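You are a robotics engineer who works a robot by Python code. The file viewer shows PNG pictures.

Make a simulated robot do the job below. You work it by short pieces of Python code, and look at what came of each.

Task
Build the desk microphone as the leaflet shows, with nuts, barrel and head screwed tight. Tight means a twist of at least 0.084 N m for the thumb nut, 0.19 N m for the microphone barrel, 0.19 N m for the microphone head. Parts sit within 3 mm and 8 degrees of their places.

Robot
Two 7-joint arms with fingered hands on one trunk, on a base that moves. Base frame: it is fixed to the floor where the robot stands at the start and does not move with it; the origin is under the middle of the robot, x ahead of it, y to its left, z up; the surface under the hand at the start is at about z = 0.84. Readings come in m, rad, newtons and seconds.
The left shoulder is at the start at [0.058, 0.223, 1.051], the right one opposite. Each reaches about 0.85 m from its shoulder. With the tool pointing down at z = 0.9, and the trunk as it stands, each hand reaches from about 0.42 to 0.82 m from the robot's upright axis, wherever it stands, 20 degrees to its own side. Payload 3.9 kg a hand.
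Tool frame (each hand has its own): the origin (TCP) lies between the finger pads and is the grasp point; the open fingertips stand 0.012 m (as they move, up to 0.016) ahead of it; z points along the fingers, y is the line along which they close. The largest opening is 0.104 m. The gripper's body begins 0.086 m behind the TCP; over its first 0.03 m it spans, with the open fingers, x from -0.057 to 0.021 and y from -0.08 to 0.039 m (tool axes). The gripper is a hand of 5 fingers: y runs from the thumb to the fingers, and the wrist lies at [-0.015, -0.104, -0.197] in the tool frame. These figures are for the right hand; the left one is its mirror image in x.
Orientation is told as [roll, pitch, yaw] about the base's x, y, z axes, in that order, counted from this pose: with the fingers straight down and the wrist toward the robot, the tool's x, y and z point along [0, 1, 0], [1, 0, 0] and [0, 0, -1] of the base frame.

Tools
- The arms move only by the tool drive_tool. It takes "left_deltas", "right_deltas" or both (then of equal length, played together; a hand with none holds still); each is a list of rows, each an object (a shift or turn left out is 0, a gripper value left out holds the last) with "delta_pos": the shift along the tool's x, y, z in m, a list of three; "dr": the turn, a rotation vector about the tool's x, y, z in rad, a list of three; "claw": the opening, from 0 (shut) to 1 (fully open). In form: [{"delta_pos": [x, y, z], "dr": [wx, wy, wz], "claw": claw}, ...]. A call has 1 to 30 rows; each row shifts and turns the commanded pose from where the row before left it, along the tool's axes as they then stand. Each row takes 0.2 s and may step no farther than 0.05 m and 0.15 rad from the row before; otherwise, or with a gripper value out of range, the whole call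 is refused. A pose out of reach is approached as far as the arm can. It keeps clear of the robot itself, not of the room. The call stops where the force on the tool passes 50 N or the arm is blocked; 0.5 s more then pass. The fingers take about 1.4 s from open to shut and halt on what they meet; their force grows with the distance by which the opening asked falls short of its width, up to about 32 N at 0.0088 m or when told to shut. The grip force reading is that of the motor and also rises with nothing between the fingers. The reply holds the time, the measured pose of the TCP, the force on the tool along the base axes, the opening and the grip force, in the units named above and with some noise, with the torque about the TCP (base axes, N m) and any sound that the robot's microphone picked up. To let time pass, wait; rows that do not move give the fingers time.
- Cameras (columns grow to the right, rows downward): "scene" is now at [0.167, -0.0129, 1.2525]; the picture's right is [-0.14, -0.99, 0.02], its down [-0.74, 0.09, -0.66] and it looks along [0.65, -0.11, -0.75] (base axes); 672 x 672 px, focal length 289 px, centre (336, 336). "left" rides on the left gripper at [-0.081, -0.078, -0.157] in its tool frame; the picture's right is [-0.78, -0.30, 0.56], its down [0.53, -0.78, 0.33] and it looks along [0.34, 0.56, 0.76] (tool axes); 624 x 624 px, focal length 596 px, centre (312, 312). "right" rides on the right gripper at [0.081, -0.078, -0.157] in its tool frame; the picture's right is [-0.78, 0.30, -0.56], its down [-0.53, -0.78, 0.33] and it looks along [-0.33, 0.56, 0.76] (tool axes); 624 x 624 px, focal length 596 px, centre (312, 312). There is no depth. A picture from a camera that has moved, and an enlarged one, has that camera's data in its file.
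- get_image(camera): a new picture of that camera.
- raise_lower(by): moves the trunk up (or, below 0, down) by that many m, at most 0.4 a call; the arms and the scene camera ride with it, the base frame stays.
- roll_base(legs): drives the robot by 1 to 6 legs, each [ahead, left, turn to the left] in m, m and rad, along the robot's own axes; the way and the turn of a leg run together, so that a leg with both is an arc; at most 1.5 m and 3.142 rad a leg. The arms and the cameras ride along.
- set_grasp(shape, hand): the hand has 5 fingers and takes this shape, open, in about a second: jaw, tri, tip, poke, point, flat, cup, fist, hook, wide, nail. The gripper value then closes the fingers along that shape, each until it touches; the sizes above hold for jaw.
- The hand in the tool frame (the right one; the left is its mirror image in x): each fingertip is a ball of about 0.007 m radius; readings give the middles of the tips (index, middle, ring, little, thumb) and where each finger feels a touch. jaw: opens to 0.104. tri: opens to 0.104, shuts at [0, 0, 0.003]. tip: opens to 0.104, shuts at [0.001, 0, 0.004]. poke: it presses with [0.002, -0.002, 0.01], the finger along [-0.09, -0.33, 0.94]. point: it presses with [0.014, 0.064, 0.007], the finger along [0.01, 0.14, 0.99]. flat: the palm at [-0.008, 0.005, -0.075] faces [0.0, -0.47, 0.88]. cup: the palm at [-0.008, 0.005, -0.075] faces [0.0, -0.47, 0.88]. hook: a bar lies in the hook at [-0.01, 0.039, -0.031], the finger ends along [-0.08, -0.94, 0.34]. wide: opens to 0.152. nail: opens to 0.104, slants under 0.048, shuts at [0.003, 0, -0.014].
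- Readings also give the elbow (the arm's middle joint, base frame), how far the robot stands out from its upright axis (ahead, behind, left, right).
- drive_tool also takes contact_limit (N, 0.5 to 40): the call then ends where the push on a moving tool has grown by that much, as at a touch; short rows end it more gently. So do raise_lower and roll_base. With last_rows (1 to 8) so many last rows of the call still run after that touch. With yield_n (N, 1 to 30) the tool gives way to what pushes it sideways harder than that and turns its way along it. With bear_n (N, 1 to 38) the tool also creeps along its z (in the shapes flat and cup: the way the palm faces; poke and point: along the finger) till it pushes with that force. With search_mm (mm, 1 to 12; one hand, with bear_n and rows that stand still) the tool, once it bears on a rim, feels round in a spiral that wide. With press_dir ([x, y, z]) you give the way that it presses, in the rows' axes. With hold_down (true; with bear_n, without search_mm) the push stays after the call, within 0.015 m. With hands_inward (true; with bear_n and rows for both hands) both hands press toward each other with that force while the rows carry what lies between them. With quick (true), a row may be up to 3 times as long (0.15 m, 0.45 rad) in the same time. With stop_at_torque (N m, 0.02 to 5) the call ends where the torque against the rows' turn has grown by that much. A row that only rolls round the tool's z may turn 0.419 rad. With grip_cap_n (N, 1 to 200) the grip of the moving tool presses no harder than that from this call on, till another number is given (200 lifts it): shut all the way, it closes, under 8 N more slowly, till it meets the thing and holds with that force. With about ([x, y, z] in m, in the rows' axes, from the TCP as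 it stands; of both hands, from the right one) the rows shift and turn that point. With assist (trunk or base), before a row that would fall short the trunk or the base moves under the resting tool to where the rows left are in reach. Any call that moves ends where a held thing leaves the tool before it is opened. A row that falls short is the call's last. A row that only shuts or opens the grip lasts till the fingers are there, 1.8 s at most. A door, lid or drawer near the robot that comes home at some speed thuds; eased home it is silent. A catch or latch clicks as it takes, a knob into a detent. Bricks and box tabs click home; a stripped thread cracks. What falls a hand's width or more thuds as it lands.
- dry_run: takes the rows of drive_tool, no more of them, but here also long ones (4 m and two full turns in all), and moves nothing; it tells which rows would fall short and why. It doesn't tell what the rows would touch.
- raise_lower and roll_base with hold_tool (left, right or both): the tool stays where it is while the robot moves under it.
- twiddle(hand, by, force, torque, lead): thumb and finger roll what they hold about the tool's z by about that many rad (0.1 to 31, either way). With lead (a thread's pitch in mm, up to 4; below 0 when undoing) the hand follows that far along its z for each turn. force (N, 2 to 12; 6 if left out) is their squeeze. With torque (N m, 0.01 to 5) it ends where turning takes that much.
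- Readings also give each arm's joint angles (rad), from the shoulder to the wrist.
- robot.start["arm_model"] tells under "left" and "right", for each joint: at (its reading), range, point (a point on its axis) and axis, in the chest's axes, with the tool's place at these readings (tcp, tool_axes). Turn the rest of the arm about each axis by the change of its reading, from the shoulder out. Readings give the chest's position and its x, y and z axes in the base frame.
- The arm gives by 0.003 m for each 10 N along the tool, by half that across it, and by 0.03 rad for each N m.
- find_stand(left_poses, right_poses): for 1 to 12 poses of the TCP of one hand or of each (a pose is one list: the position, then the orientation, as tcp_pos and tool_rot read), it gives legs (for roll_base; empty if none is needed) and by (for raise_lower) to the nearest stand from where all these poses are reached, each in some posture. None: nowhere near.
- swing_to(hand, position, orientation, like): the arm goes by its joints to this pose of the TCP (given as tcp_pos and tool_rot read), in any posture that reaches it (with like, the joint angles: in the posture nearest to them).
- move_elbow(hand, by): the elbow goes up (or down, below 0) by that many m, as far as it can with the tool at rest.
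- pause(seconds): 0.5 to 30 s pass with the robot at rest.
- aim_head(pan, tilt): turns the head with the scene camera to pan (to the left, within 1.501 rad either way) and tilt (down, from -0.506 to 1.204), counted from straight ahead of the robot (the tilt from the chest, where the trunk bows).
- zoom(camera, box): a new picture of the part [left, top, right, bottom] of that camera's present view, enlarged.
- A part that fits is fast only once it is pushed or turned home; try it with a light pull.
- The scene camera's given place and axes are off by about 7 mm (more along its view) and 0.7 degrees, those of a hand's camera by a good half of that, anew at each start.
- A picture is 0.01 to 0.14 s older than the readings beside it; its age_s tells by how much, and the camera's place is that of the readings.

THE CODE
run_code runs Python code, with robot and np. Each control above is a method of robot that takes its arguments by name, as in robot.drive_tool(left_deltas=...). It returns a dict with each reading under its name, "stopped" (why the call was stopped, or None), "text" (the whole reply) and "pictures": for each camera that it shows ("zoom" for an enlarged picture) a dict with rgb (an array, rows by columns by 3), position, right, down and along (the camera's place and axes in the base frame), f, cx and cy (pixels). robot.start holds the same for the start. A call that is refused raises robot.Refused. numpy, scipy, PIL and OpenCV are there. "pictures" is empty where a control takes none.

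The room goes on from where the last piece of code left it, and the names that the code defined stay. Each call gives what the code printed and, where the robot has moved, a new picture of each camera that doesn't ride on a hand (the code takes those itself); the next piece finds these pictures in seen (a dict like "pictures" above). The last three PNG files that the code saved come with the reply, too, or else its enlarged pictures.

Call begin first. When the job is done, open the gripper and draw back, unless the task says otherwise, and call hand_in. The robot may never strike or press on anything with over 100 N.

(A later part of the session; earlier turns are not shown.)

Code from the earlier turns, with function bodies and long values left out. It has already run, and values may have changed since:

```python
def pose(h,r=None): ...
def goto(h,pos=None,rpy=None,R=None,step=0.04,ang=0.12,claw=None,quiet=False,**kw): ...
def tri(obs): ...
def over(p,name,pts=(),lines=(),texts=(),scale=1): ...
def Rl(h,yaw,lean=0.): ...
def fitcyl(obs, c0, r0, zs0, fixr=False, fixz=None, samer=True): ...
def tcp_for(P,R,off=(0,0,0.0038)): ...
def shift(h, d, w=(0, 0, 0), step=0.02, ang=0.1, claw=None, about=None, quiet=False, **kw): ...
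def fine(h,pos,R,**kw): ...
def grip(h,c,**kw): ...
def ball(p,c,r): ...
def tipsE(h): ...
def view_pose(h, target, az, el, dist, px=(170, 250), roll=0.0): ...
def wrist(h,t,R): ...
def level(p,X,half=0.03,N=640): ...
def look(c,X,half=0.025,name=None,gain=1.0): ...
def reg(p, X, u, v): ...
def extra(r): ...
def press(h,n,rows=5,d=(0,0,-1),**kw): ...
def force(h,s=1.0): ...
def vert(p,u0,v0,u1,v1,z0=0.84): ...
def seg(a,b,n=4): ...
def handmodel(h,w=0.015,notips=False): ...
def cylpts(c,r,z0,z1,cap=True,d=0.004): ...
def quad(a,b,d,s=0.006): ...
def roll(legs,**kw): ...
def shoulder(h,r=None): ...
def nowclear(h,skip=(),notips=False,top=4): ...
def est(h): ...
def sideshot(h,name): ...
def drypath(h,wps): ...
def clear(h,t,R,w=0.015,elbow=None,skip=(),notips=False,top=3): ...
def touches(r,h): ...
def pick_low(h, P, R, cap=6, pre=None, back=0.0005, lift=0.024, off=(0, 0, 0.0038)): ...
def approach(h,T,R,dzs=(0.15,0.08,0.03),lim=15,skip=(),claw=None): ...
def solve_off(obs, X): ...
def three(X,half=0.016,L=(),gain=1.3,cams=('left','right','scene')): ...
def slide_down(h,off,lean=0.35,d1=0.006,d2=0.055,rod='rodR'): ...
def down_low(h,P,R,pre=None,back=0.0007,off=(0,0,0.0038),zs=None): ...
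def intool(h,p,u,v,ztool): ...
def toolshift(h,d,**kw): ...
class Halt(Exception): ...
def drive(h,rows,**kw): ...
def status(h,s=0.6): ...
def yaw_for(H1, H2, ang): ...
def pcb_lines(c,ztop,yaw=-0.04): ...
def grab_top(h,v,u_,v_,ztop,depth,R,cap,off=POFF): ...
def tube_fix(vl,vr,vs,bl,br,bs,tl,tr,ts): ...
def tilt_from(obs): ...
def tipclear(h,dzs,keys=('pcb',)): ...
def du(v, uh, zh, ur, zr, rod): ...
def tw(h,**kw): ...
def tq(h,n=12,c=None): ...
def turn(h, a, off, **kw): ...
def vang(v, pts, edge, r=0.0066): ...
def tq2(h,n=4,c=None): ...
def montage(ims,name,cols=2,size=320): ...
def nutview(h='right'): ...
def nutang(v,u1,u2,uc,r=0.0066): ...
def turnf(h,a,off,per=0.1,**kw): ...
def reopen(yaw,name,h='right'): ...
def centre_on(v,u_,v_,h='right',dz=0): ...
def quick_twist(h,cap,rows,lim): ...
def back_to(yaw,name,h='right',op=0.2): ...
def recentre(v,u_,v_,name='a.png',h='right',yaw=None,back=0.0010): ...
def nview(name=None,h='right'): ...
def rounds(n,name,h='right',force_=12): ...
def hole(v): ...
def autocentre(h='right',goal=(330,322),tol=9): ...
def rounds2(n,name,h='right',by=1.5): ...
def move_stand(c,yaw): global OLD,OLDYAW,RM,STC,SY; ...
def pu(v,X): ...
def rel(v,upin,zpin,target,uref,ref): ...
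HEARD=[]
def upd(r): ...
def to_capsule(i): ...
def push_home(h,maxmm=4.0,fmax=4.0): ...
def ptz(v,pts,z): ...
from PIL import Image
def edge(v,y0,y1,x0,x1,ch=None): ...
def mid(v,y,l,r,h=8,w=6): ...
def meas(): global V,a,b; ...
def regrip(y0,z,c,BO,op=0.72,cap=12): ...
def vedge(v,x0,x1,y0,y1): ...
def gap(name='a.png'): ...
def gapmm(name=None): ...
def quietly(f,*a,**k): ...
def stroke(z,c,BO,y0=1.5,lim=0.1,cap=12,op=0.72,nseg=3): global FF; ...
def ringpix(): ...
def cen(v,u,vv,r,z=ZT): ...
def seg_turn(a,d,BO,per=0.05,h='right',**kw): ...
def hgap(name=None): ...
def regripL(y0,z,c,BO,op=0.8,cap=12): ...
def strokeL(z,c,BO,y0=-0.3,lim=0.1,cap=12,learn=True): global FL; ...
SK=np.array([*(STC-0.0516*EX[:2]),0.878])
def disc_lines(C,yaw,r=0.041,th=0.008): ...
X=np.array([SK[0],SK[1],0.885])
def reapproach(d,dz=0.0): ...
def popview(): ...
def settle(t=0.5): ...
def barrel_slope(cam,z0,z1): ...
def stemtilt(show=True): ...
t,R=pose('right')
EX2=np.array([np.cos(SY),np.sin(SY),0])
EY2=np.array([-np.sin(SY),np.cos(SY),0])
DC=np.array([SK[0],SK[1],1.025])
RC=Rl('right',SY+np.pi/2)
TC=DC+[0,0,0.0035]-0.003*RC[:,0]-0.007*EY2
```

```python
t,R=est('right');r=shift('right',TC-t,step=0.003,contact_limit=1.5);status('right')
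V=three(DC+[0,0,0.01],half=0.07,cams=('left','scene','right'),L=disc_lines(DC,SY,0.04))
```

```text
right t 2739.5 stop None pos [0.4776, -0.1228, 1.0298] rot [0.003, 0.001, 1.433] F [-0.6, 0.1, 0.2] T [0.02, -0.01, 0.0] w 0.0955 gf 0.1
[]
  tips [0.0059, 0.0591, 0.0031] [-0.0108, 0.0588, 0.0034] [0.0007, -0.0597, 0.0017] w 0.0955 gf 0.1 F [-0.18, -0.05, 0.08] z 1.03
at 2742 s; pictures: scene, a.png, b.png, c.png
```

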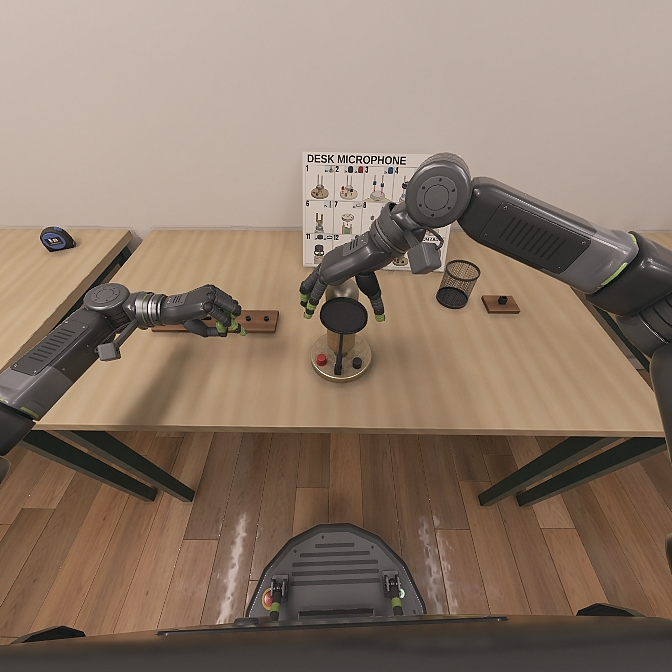

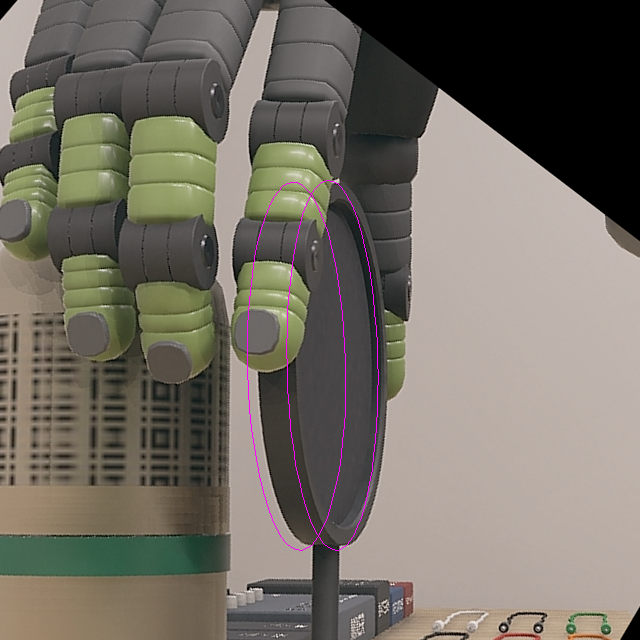

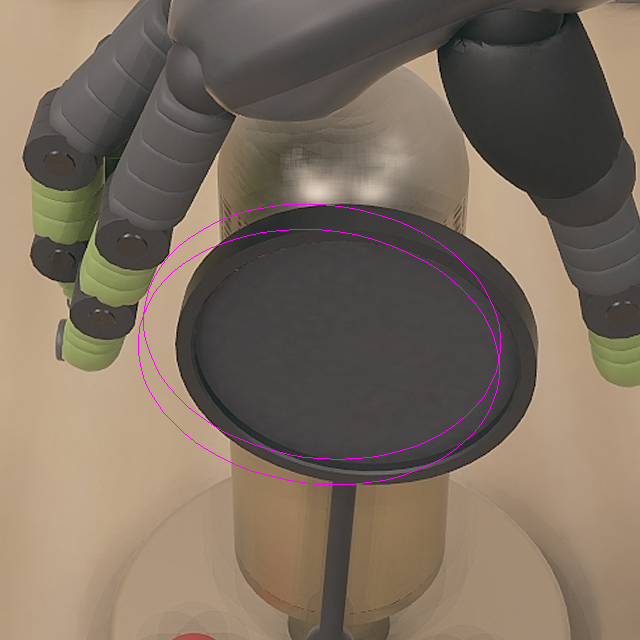

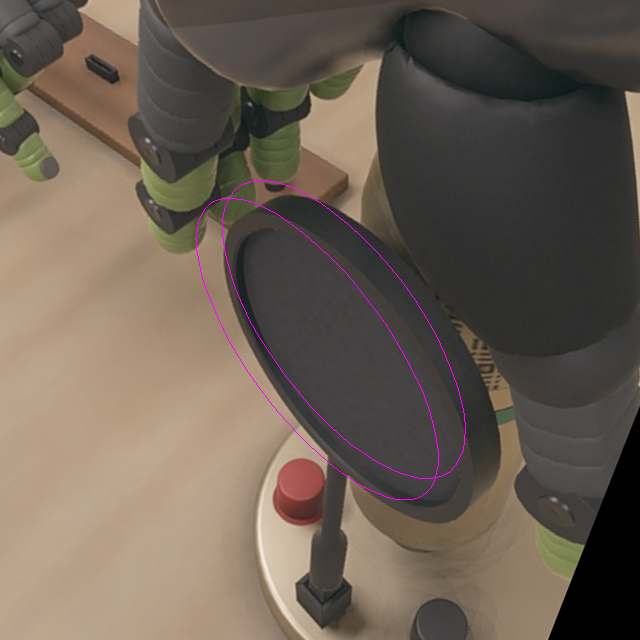

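```python
shift('right',0.0015*EX2,quiet=True)
grip('right',0.84,grip_cap_n=3);status('right')
b=look('scene',DC+[0,0,0.01],0.07,name='c.png',gain=1.3)
tl=stemtilt(False)
r=shift('right',0.0083*EY2,step=0.0004);settle(2.0);status('right')
tl=stemtilt(False)
b=look('scene',DC+[0,0,0.01],0.07,gain=1.3);over(b,'b.png',lines=disc_lines(DC,SY,0.04))
a=look('left',np.array([SK[0]+0.01,SK[1],0.98]),0.12,gain=1.3);over(a,'a.png',lines=disc_lines(DC,SY,0.04))
```

```text
right t 2745.9 stop None pos [0.479, -0.1224, 1.0296] rot [0.001, 0.001, 1.433] F [-0.6, 0.7, 0.1] T [0.0, -0.02, 0.01] w 0.0888 gf 0.0
['right_fingertips: [[0.0057, 0.0511, 0.005], [-0.0109, 0.0507, 0.0043], [-0.0273, 0.0524, 0.0004], [-0.0423, 0.0516, -0.0165], [-0.0004, -0.0513, 0.0029]]']
[]
  tips [0.0069, 0.0505, 0.0049] [-0.0109, 0.0507, 0.0043] [-0.0006, -0.0516, 0.0035] w 0.0893 gf 0.1 F [-0.31, -0.23, -0.13] z 1.0296
left offsets mm [0.4 0.4 0.5 0.6 0.7 0.7 0.8 0.9 0.9 1.  2.1 1.1 1.2] slope 0.0136 at foot -0.8
scene offsets mm [3.1 3.3 3.6 3.8 4.  4.2 4.4 4.6 4.8 5.  5.2 5.5 5.7] slope 0.0517 at foot -0.6
tilt [-0.0073 -0.0514] [0. 0.]
right t 2751.3 stop None pos [0.4792, -0.1134, 1.0272] rot [0.001, 0.001, 1.433] F [-0.4, -0.7, 0.0] T [-0.02, 0.01, 0.0] w 0.0893 gf 0.0
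[]
  tips [0.0069, 0.0505, 0.0049] [-0.0109, 0.0507, 0.0043] [-0.0006, -0.0516, 0.0035] w 0.0893 gf 0.0 F [0.2, 0.16, -0.05] z 1.0273
left offsets mm [-0.1 -0.1 -0.   0.   0.   0.1  0.1 -4.6  0.5  0.2  0.3  0.3  0.4] slope 0.0071 at foot -0.8
scene offsets mm [1.4 1.5 1.6 1.7 1.8 1.9 2.  2.2 2.2 2.4 2.4 2.5 2.7] slope 0.0254 at foot -0.5
tilt [-0.0041 -0.0252] [-0.  0.]
at 2754 s; pictures: scene, c.png, b.png, a.png
```

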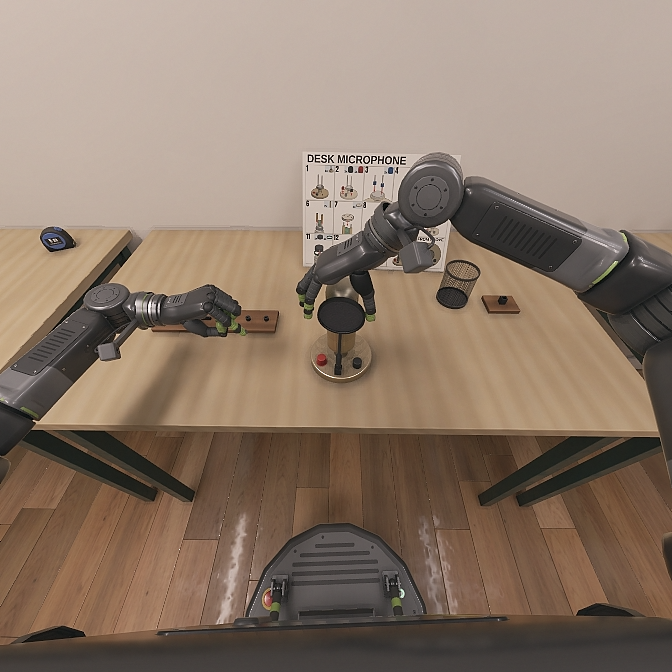

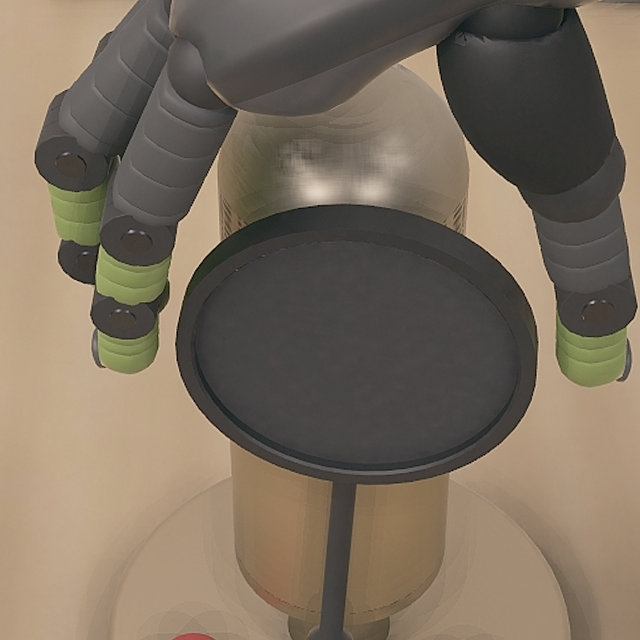

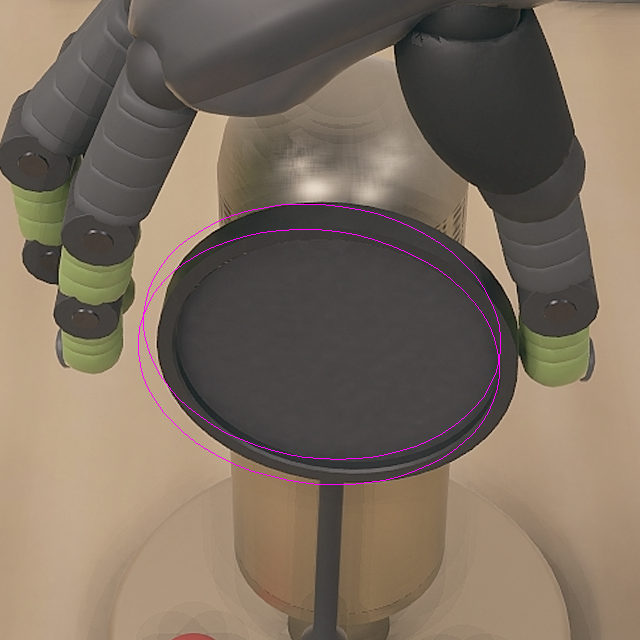

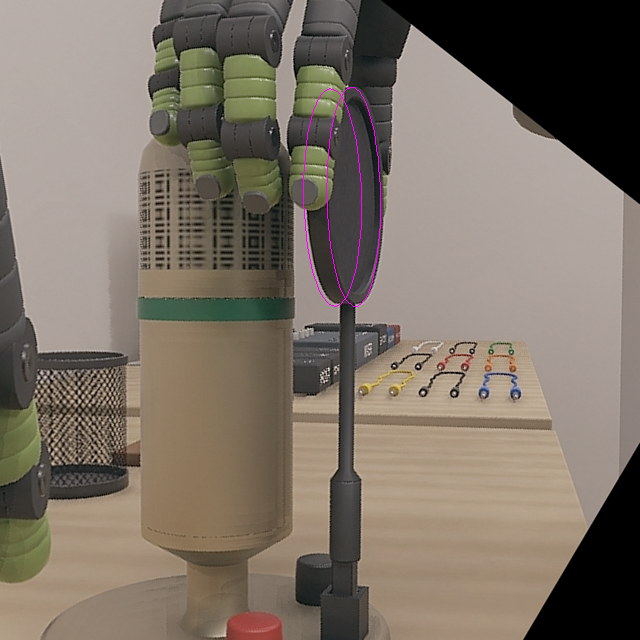

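```python
grip('right',0.80,grip_cap_n=3);settle(2.5);status('right')
tl=stemtilt(False)
b=look('scene',DC+[0,0,0.0],0.055,gain=1.3);over(b,'b.png',lines=disc_lines(DC,SY,0.04))
a=look('left',np.array([SK[0]+0.01,SK[1],0.98]),0.12,gain=1.3);over(a,'a.png',lines=disc_lines(DC,SY,0.04))
```

```text
right t 2755.6 stop None pos [0.4791, -0.1134, 1.0273] rot [0.001, 0.001, 1.433] F [0.1, 0.2, -0.3] T [0.04, 0.02, -0.01] w 0.0831 gf 0.0
['right_fingertips: [[0.0065, 0.0485, 0.0042], [-0.0117, 0.0479, 0.0042], [-0.0291, 0.0489, 0.0], [-0.0426, 0.049, -0.0159], [-0.0001, -0.0484, 0.0027]]']
[]
  tips [0.0051, 0.0497, 0.0036] [-0.0111, 0.0492, 0.0039] [0.0005, -0.0505, 0.0031] w 0.0845 gf 0.0 F [-0.28, 0.37, -0.01] z 1.0273
left offsets mm [-0.6 -0.6 -0.6 -0.5 -0.5 -0.5 -0.5 -4.3 -0.4 -0.5 -0.5 -0.5 -0.5] slope -0.0008 at foot -0.7
scene offsets mm [-0.4 -0.4 -0.4 -0.4 -0.4 -0.4 -0.4 -0.4 -0.4 -0.4 -0.4 -0.4 -0.4] slope -0.0027 at foot -0.3
tilt [0.0005 0.0027] [-0.  0.]
at 2759 s; pictures: scene, b.png, a.png
```

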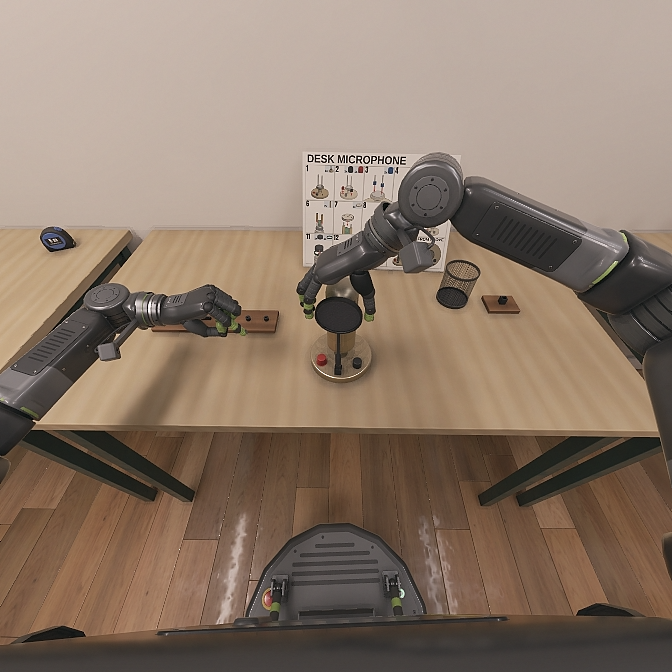

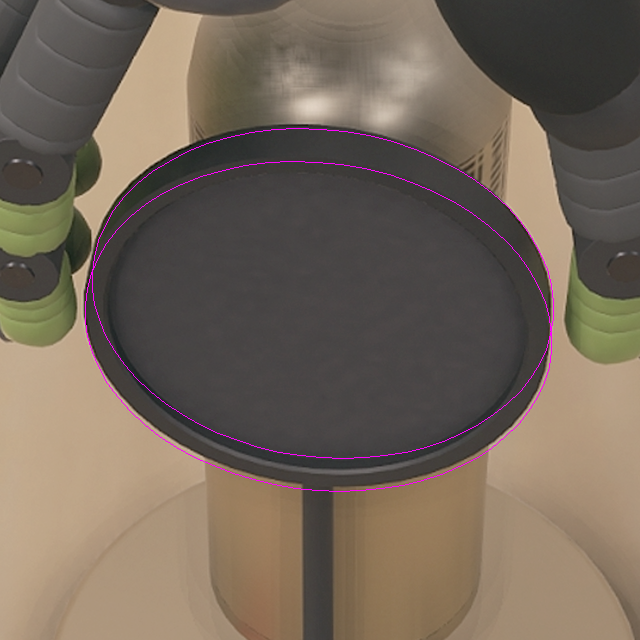

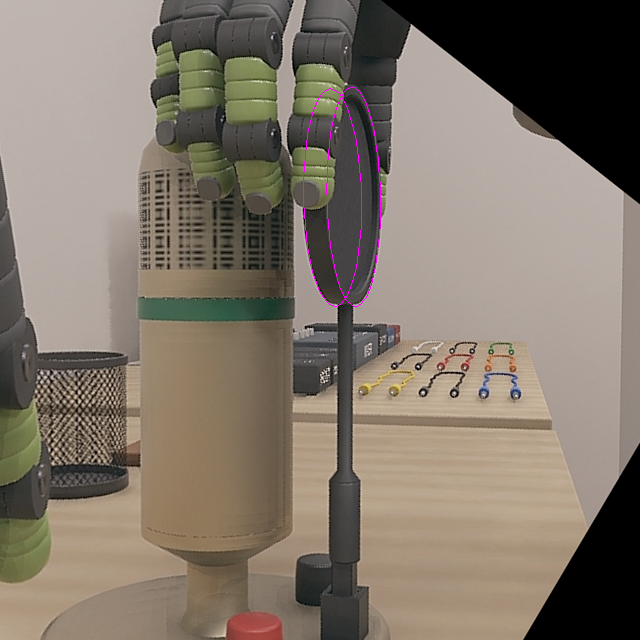

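```python
settle(3.0);tl=stemtilt(False)
grip('right',1.0,grip_cap_n=200);settle(1.0)
r=shift('right',[0,0,0.06],step=0.004,contact_limit=2)
shift('right',[0,0,0.05],step=0.012)
settle(2.0);tl=stemtilt(False)
b=look('scene',np.array([0.5,-0.117,0.96]),0.13,name='b.png',gain=1.3)
a=look('left',np.array([SK[0]+0.02,SK[1],0.96]),0.13,name='a.png',gain=1.3)
c=look('right',np.array([0.5,-0.117,0.95]),0.11,name='c.png',gain=1.3)
```

```text
left offsets mm [-0.6 -0.6 -0.6 -0.6 -0.5 -0.5 -0.5 -4.5 -0.4 -0.5 -0.5 -0.5 -0.5] slope -0.0009 at foot -0.7
scene offsets mm [-0.4 -0.4 -0.4 -0.4 -0.4 -0.4 -0.4 -0.4 -0.4 -0.4 -0.4 -0.4 -0.4] slope -0.0025 at foot -0.3
tilt [0.0006 0.0024] [-0. -0.]
right t 2763.9 stop None pos [0.4791, -0.1134, 1.0273] rot [0.001, 0.001, 1.433] F [-0.5, -0.7, 0.5] T [0.06, 0.01, 0.0] w 0.1039 gf 0.1
['right_fingertips: [[0.006, 0.0581, 0.0027], [-0.0107, 0.0593, 0.005], [-0.0279, 0.0596, 0.0], [-0.0433, 0.0569, -0.0186], [0.0003, -0.0601, 0.0016]]']
right t 2768.3 stop None pos [0.4805, -0.1124, 1.0896] rot [0.003, 0.001, 1.433] F [-0.3, 0.4, 0.0] T [0.01, 0.04, 0.0] w 0.104 gf 0.1
right t 2770.0 stop None pos [0.4802, -0.1117, 1.139] rot [0.003, 0.001, 1.433] F [0.6, 0.4, 0.3] T [0.01, 0.02, -0.01] w 0.104 gf 0.0
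left offsets mm [-0.6 -0.6 -0.6 -0.6 -0.6 -0.5 -0.5 -4.4 -0.4 -0.5 -0.5 -0.5 -0.5] slope -0.0009 at foot -0.7
scene offsets mm [-0.3 -0.3 -0.3 -0.3 -0.3 -0.3 -0.3 -0.3 -0.3 -0.3 -0.3 -0.3 -0.3] slope -0.0023 at foot -0.2
tilt [0.0006 0.0023] [0. 0.]
at 2772 s; pictures: scene, b.png, a.png, c.png
```

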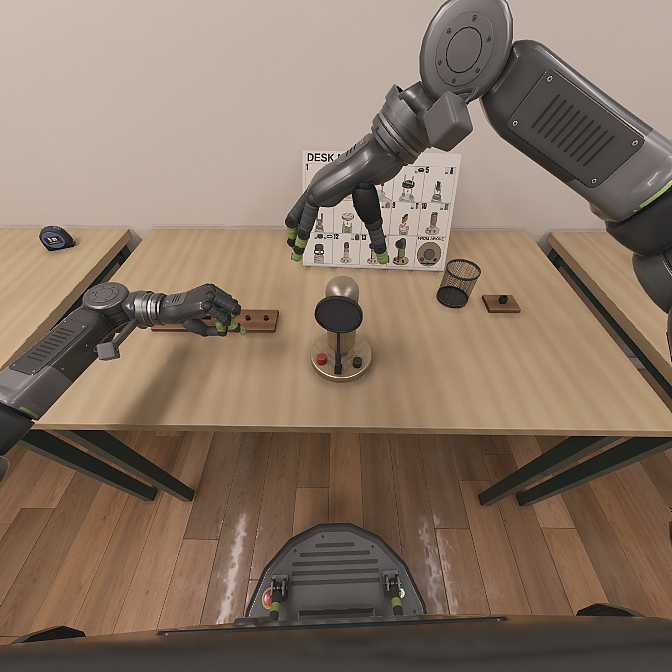

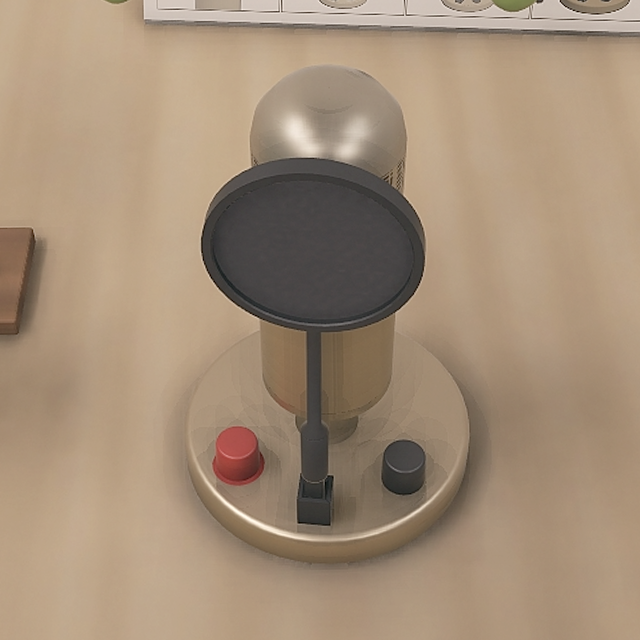

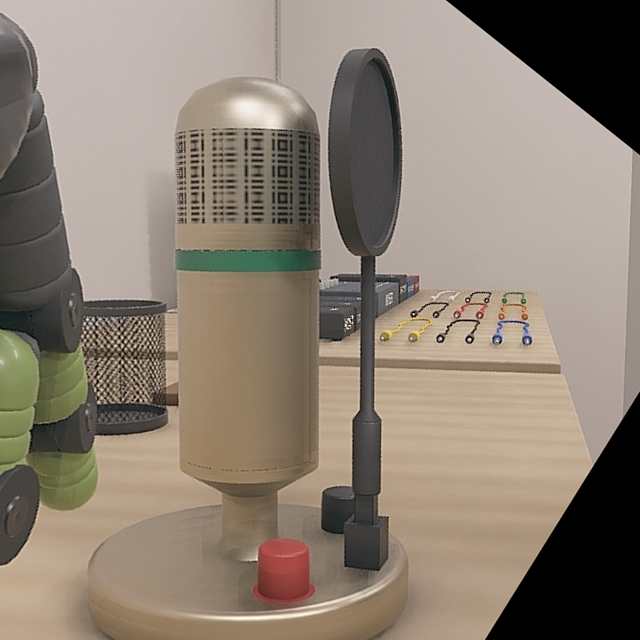

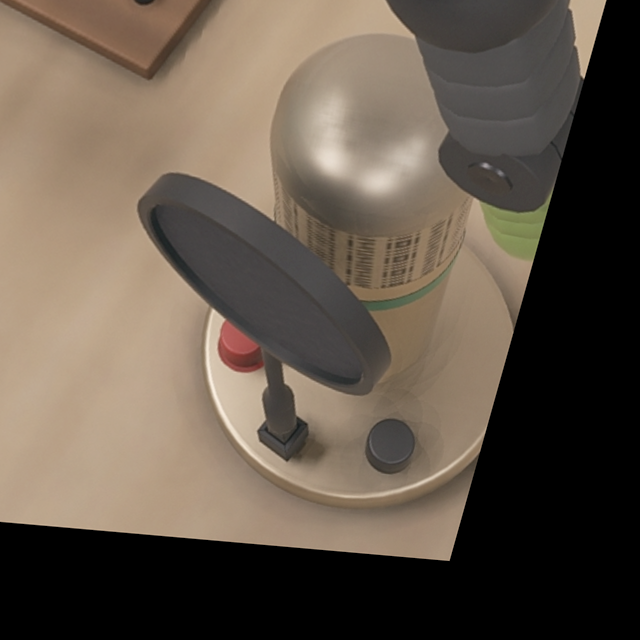

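```python
goto('right',[0.47,-0.25,1.16],R=Rl('right',1.0),step=0.025,quiet=True)
goto('right',[0.44,-0.40,1.15],R=Rl('right',0.3),step=0.03)
shift('left',[0,0.02,0.14],step=0.025,quiet=True)
goto('left',[0.46,0.22,1.14],R=Rl('left',-0.3),step=0.03,ang=0.1)
upd(robot.set_grasp(shape='jaw',hand='left'))
r=settle(3.0);print(r['left_grip_width'],r['right_grip_width'],r['left_mean force'],r['right_mean force'],HEARD)
b=look('scene',np.array([0.5,-0.117,0.95]),0.13,name='a.png',gain=1.3)
z=robot.zoom(camera='scene',box=[295,145,470,280]);Image.fromarray(z['pictures']['zoom']['rgb']).save('b.png')
```

```text
right t 2776.4 stop None pos [0.4396, -0.3989, 1.1487] rot [0.001, 0.001, 0.303] F [-0.1, -0.5, -1.4] T [0.01, 0.0, 0.0] w 0.104 gf 0.0
left t 2782.3 stop None pos [0.4605, 0.2202, 1.1384] rot [0.001, -0.005, -0.298] F [0.0, 0.7, 0.4] T [0.01, 0.0, 0.03] w 0.0001 gf 0.1
0.1028 0.104 [0.06, 0.16, -0.08] [0.08, 0.08, 0.11] [(1615.7, 'heard: snap'), (1669.9, 'heard: snap')]
at 2786 s; pictures: scene, a.png, b.png
```

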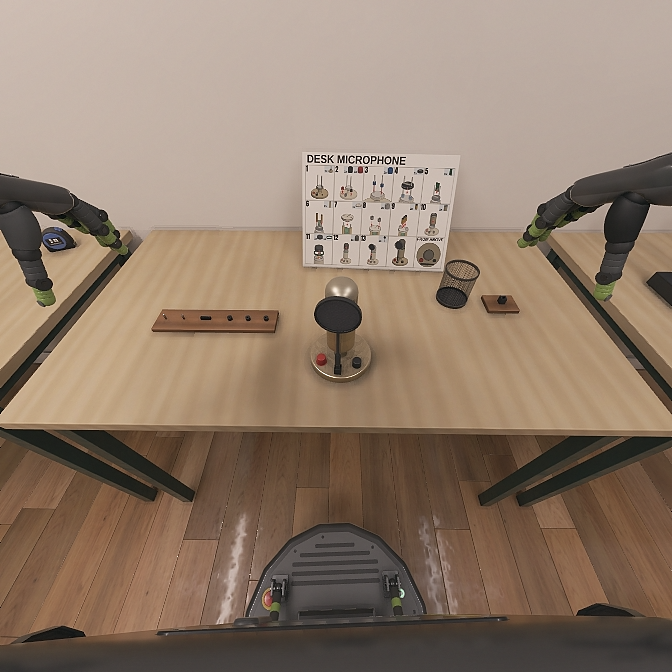

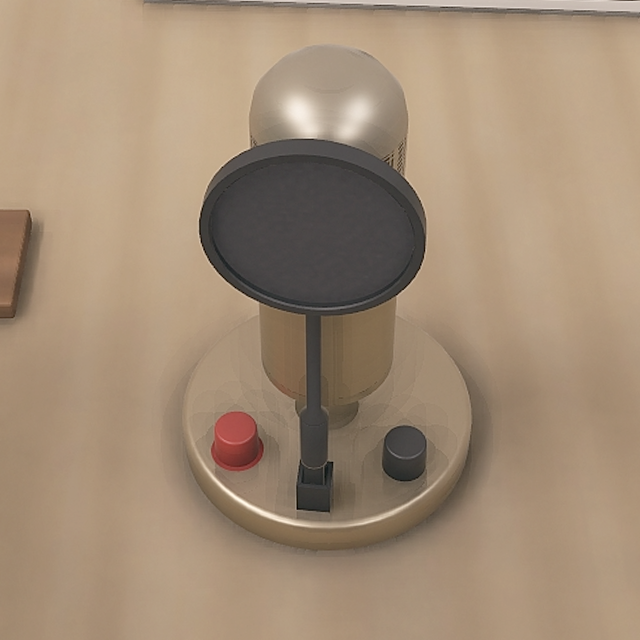

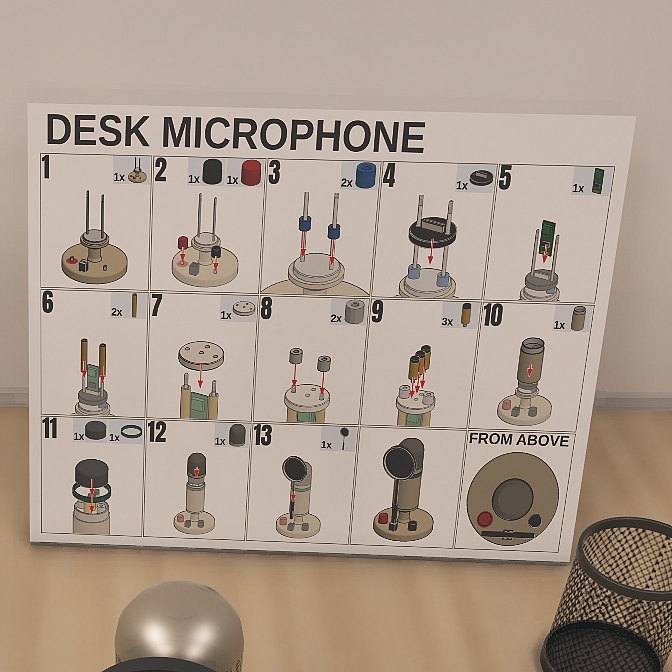

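Request:
hand_in()

```text
Handed in.
```

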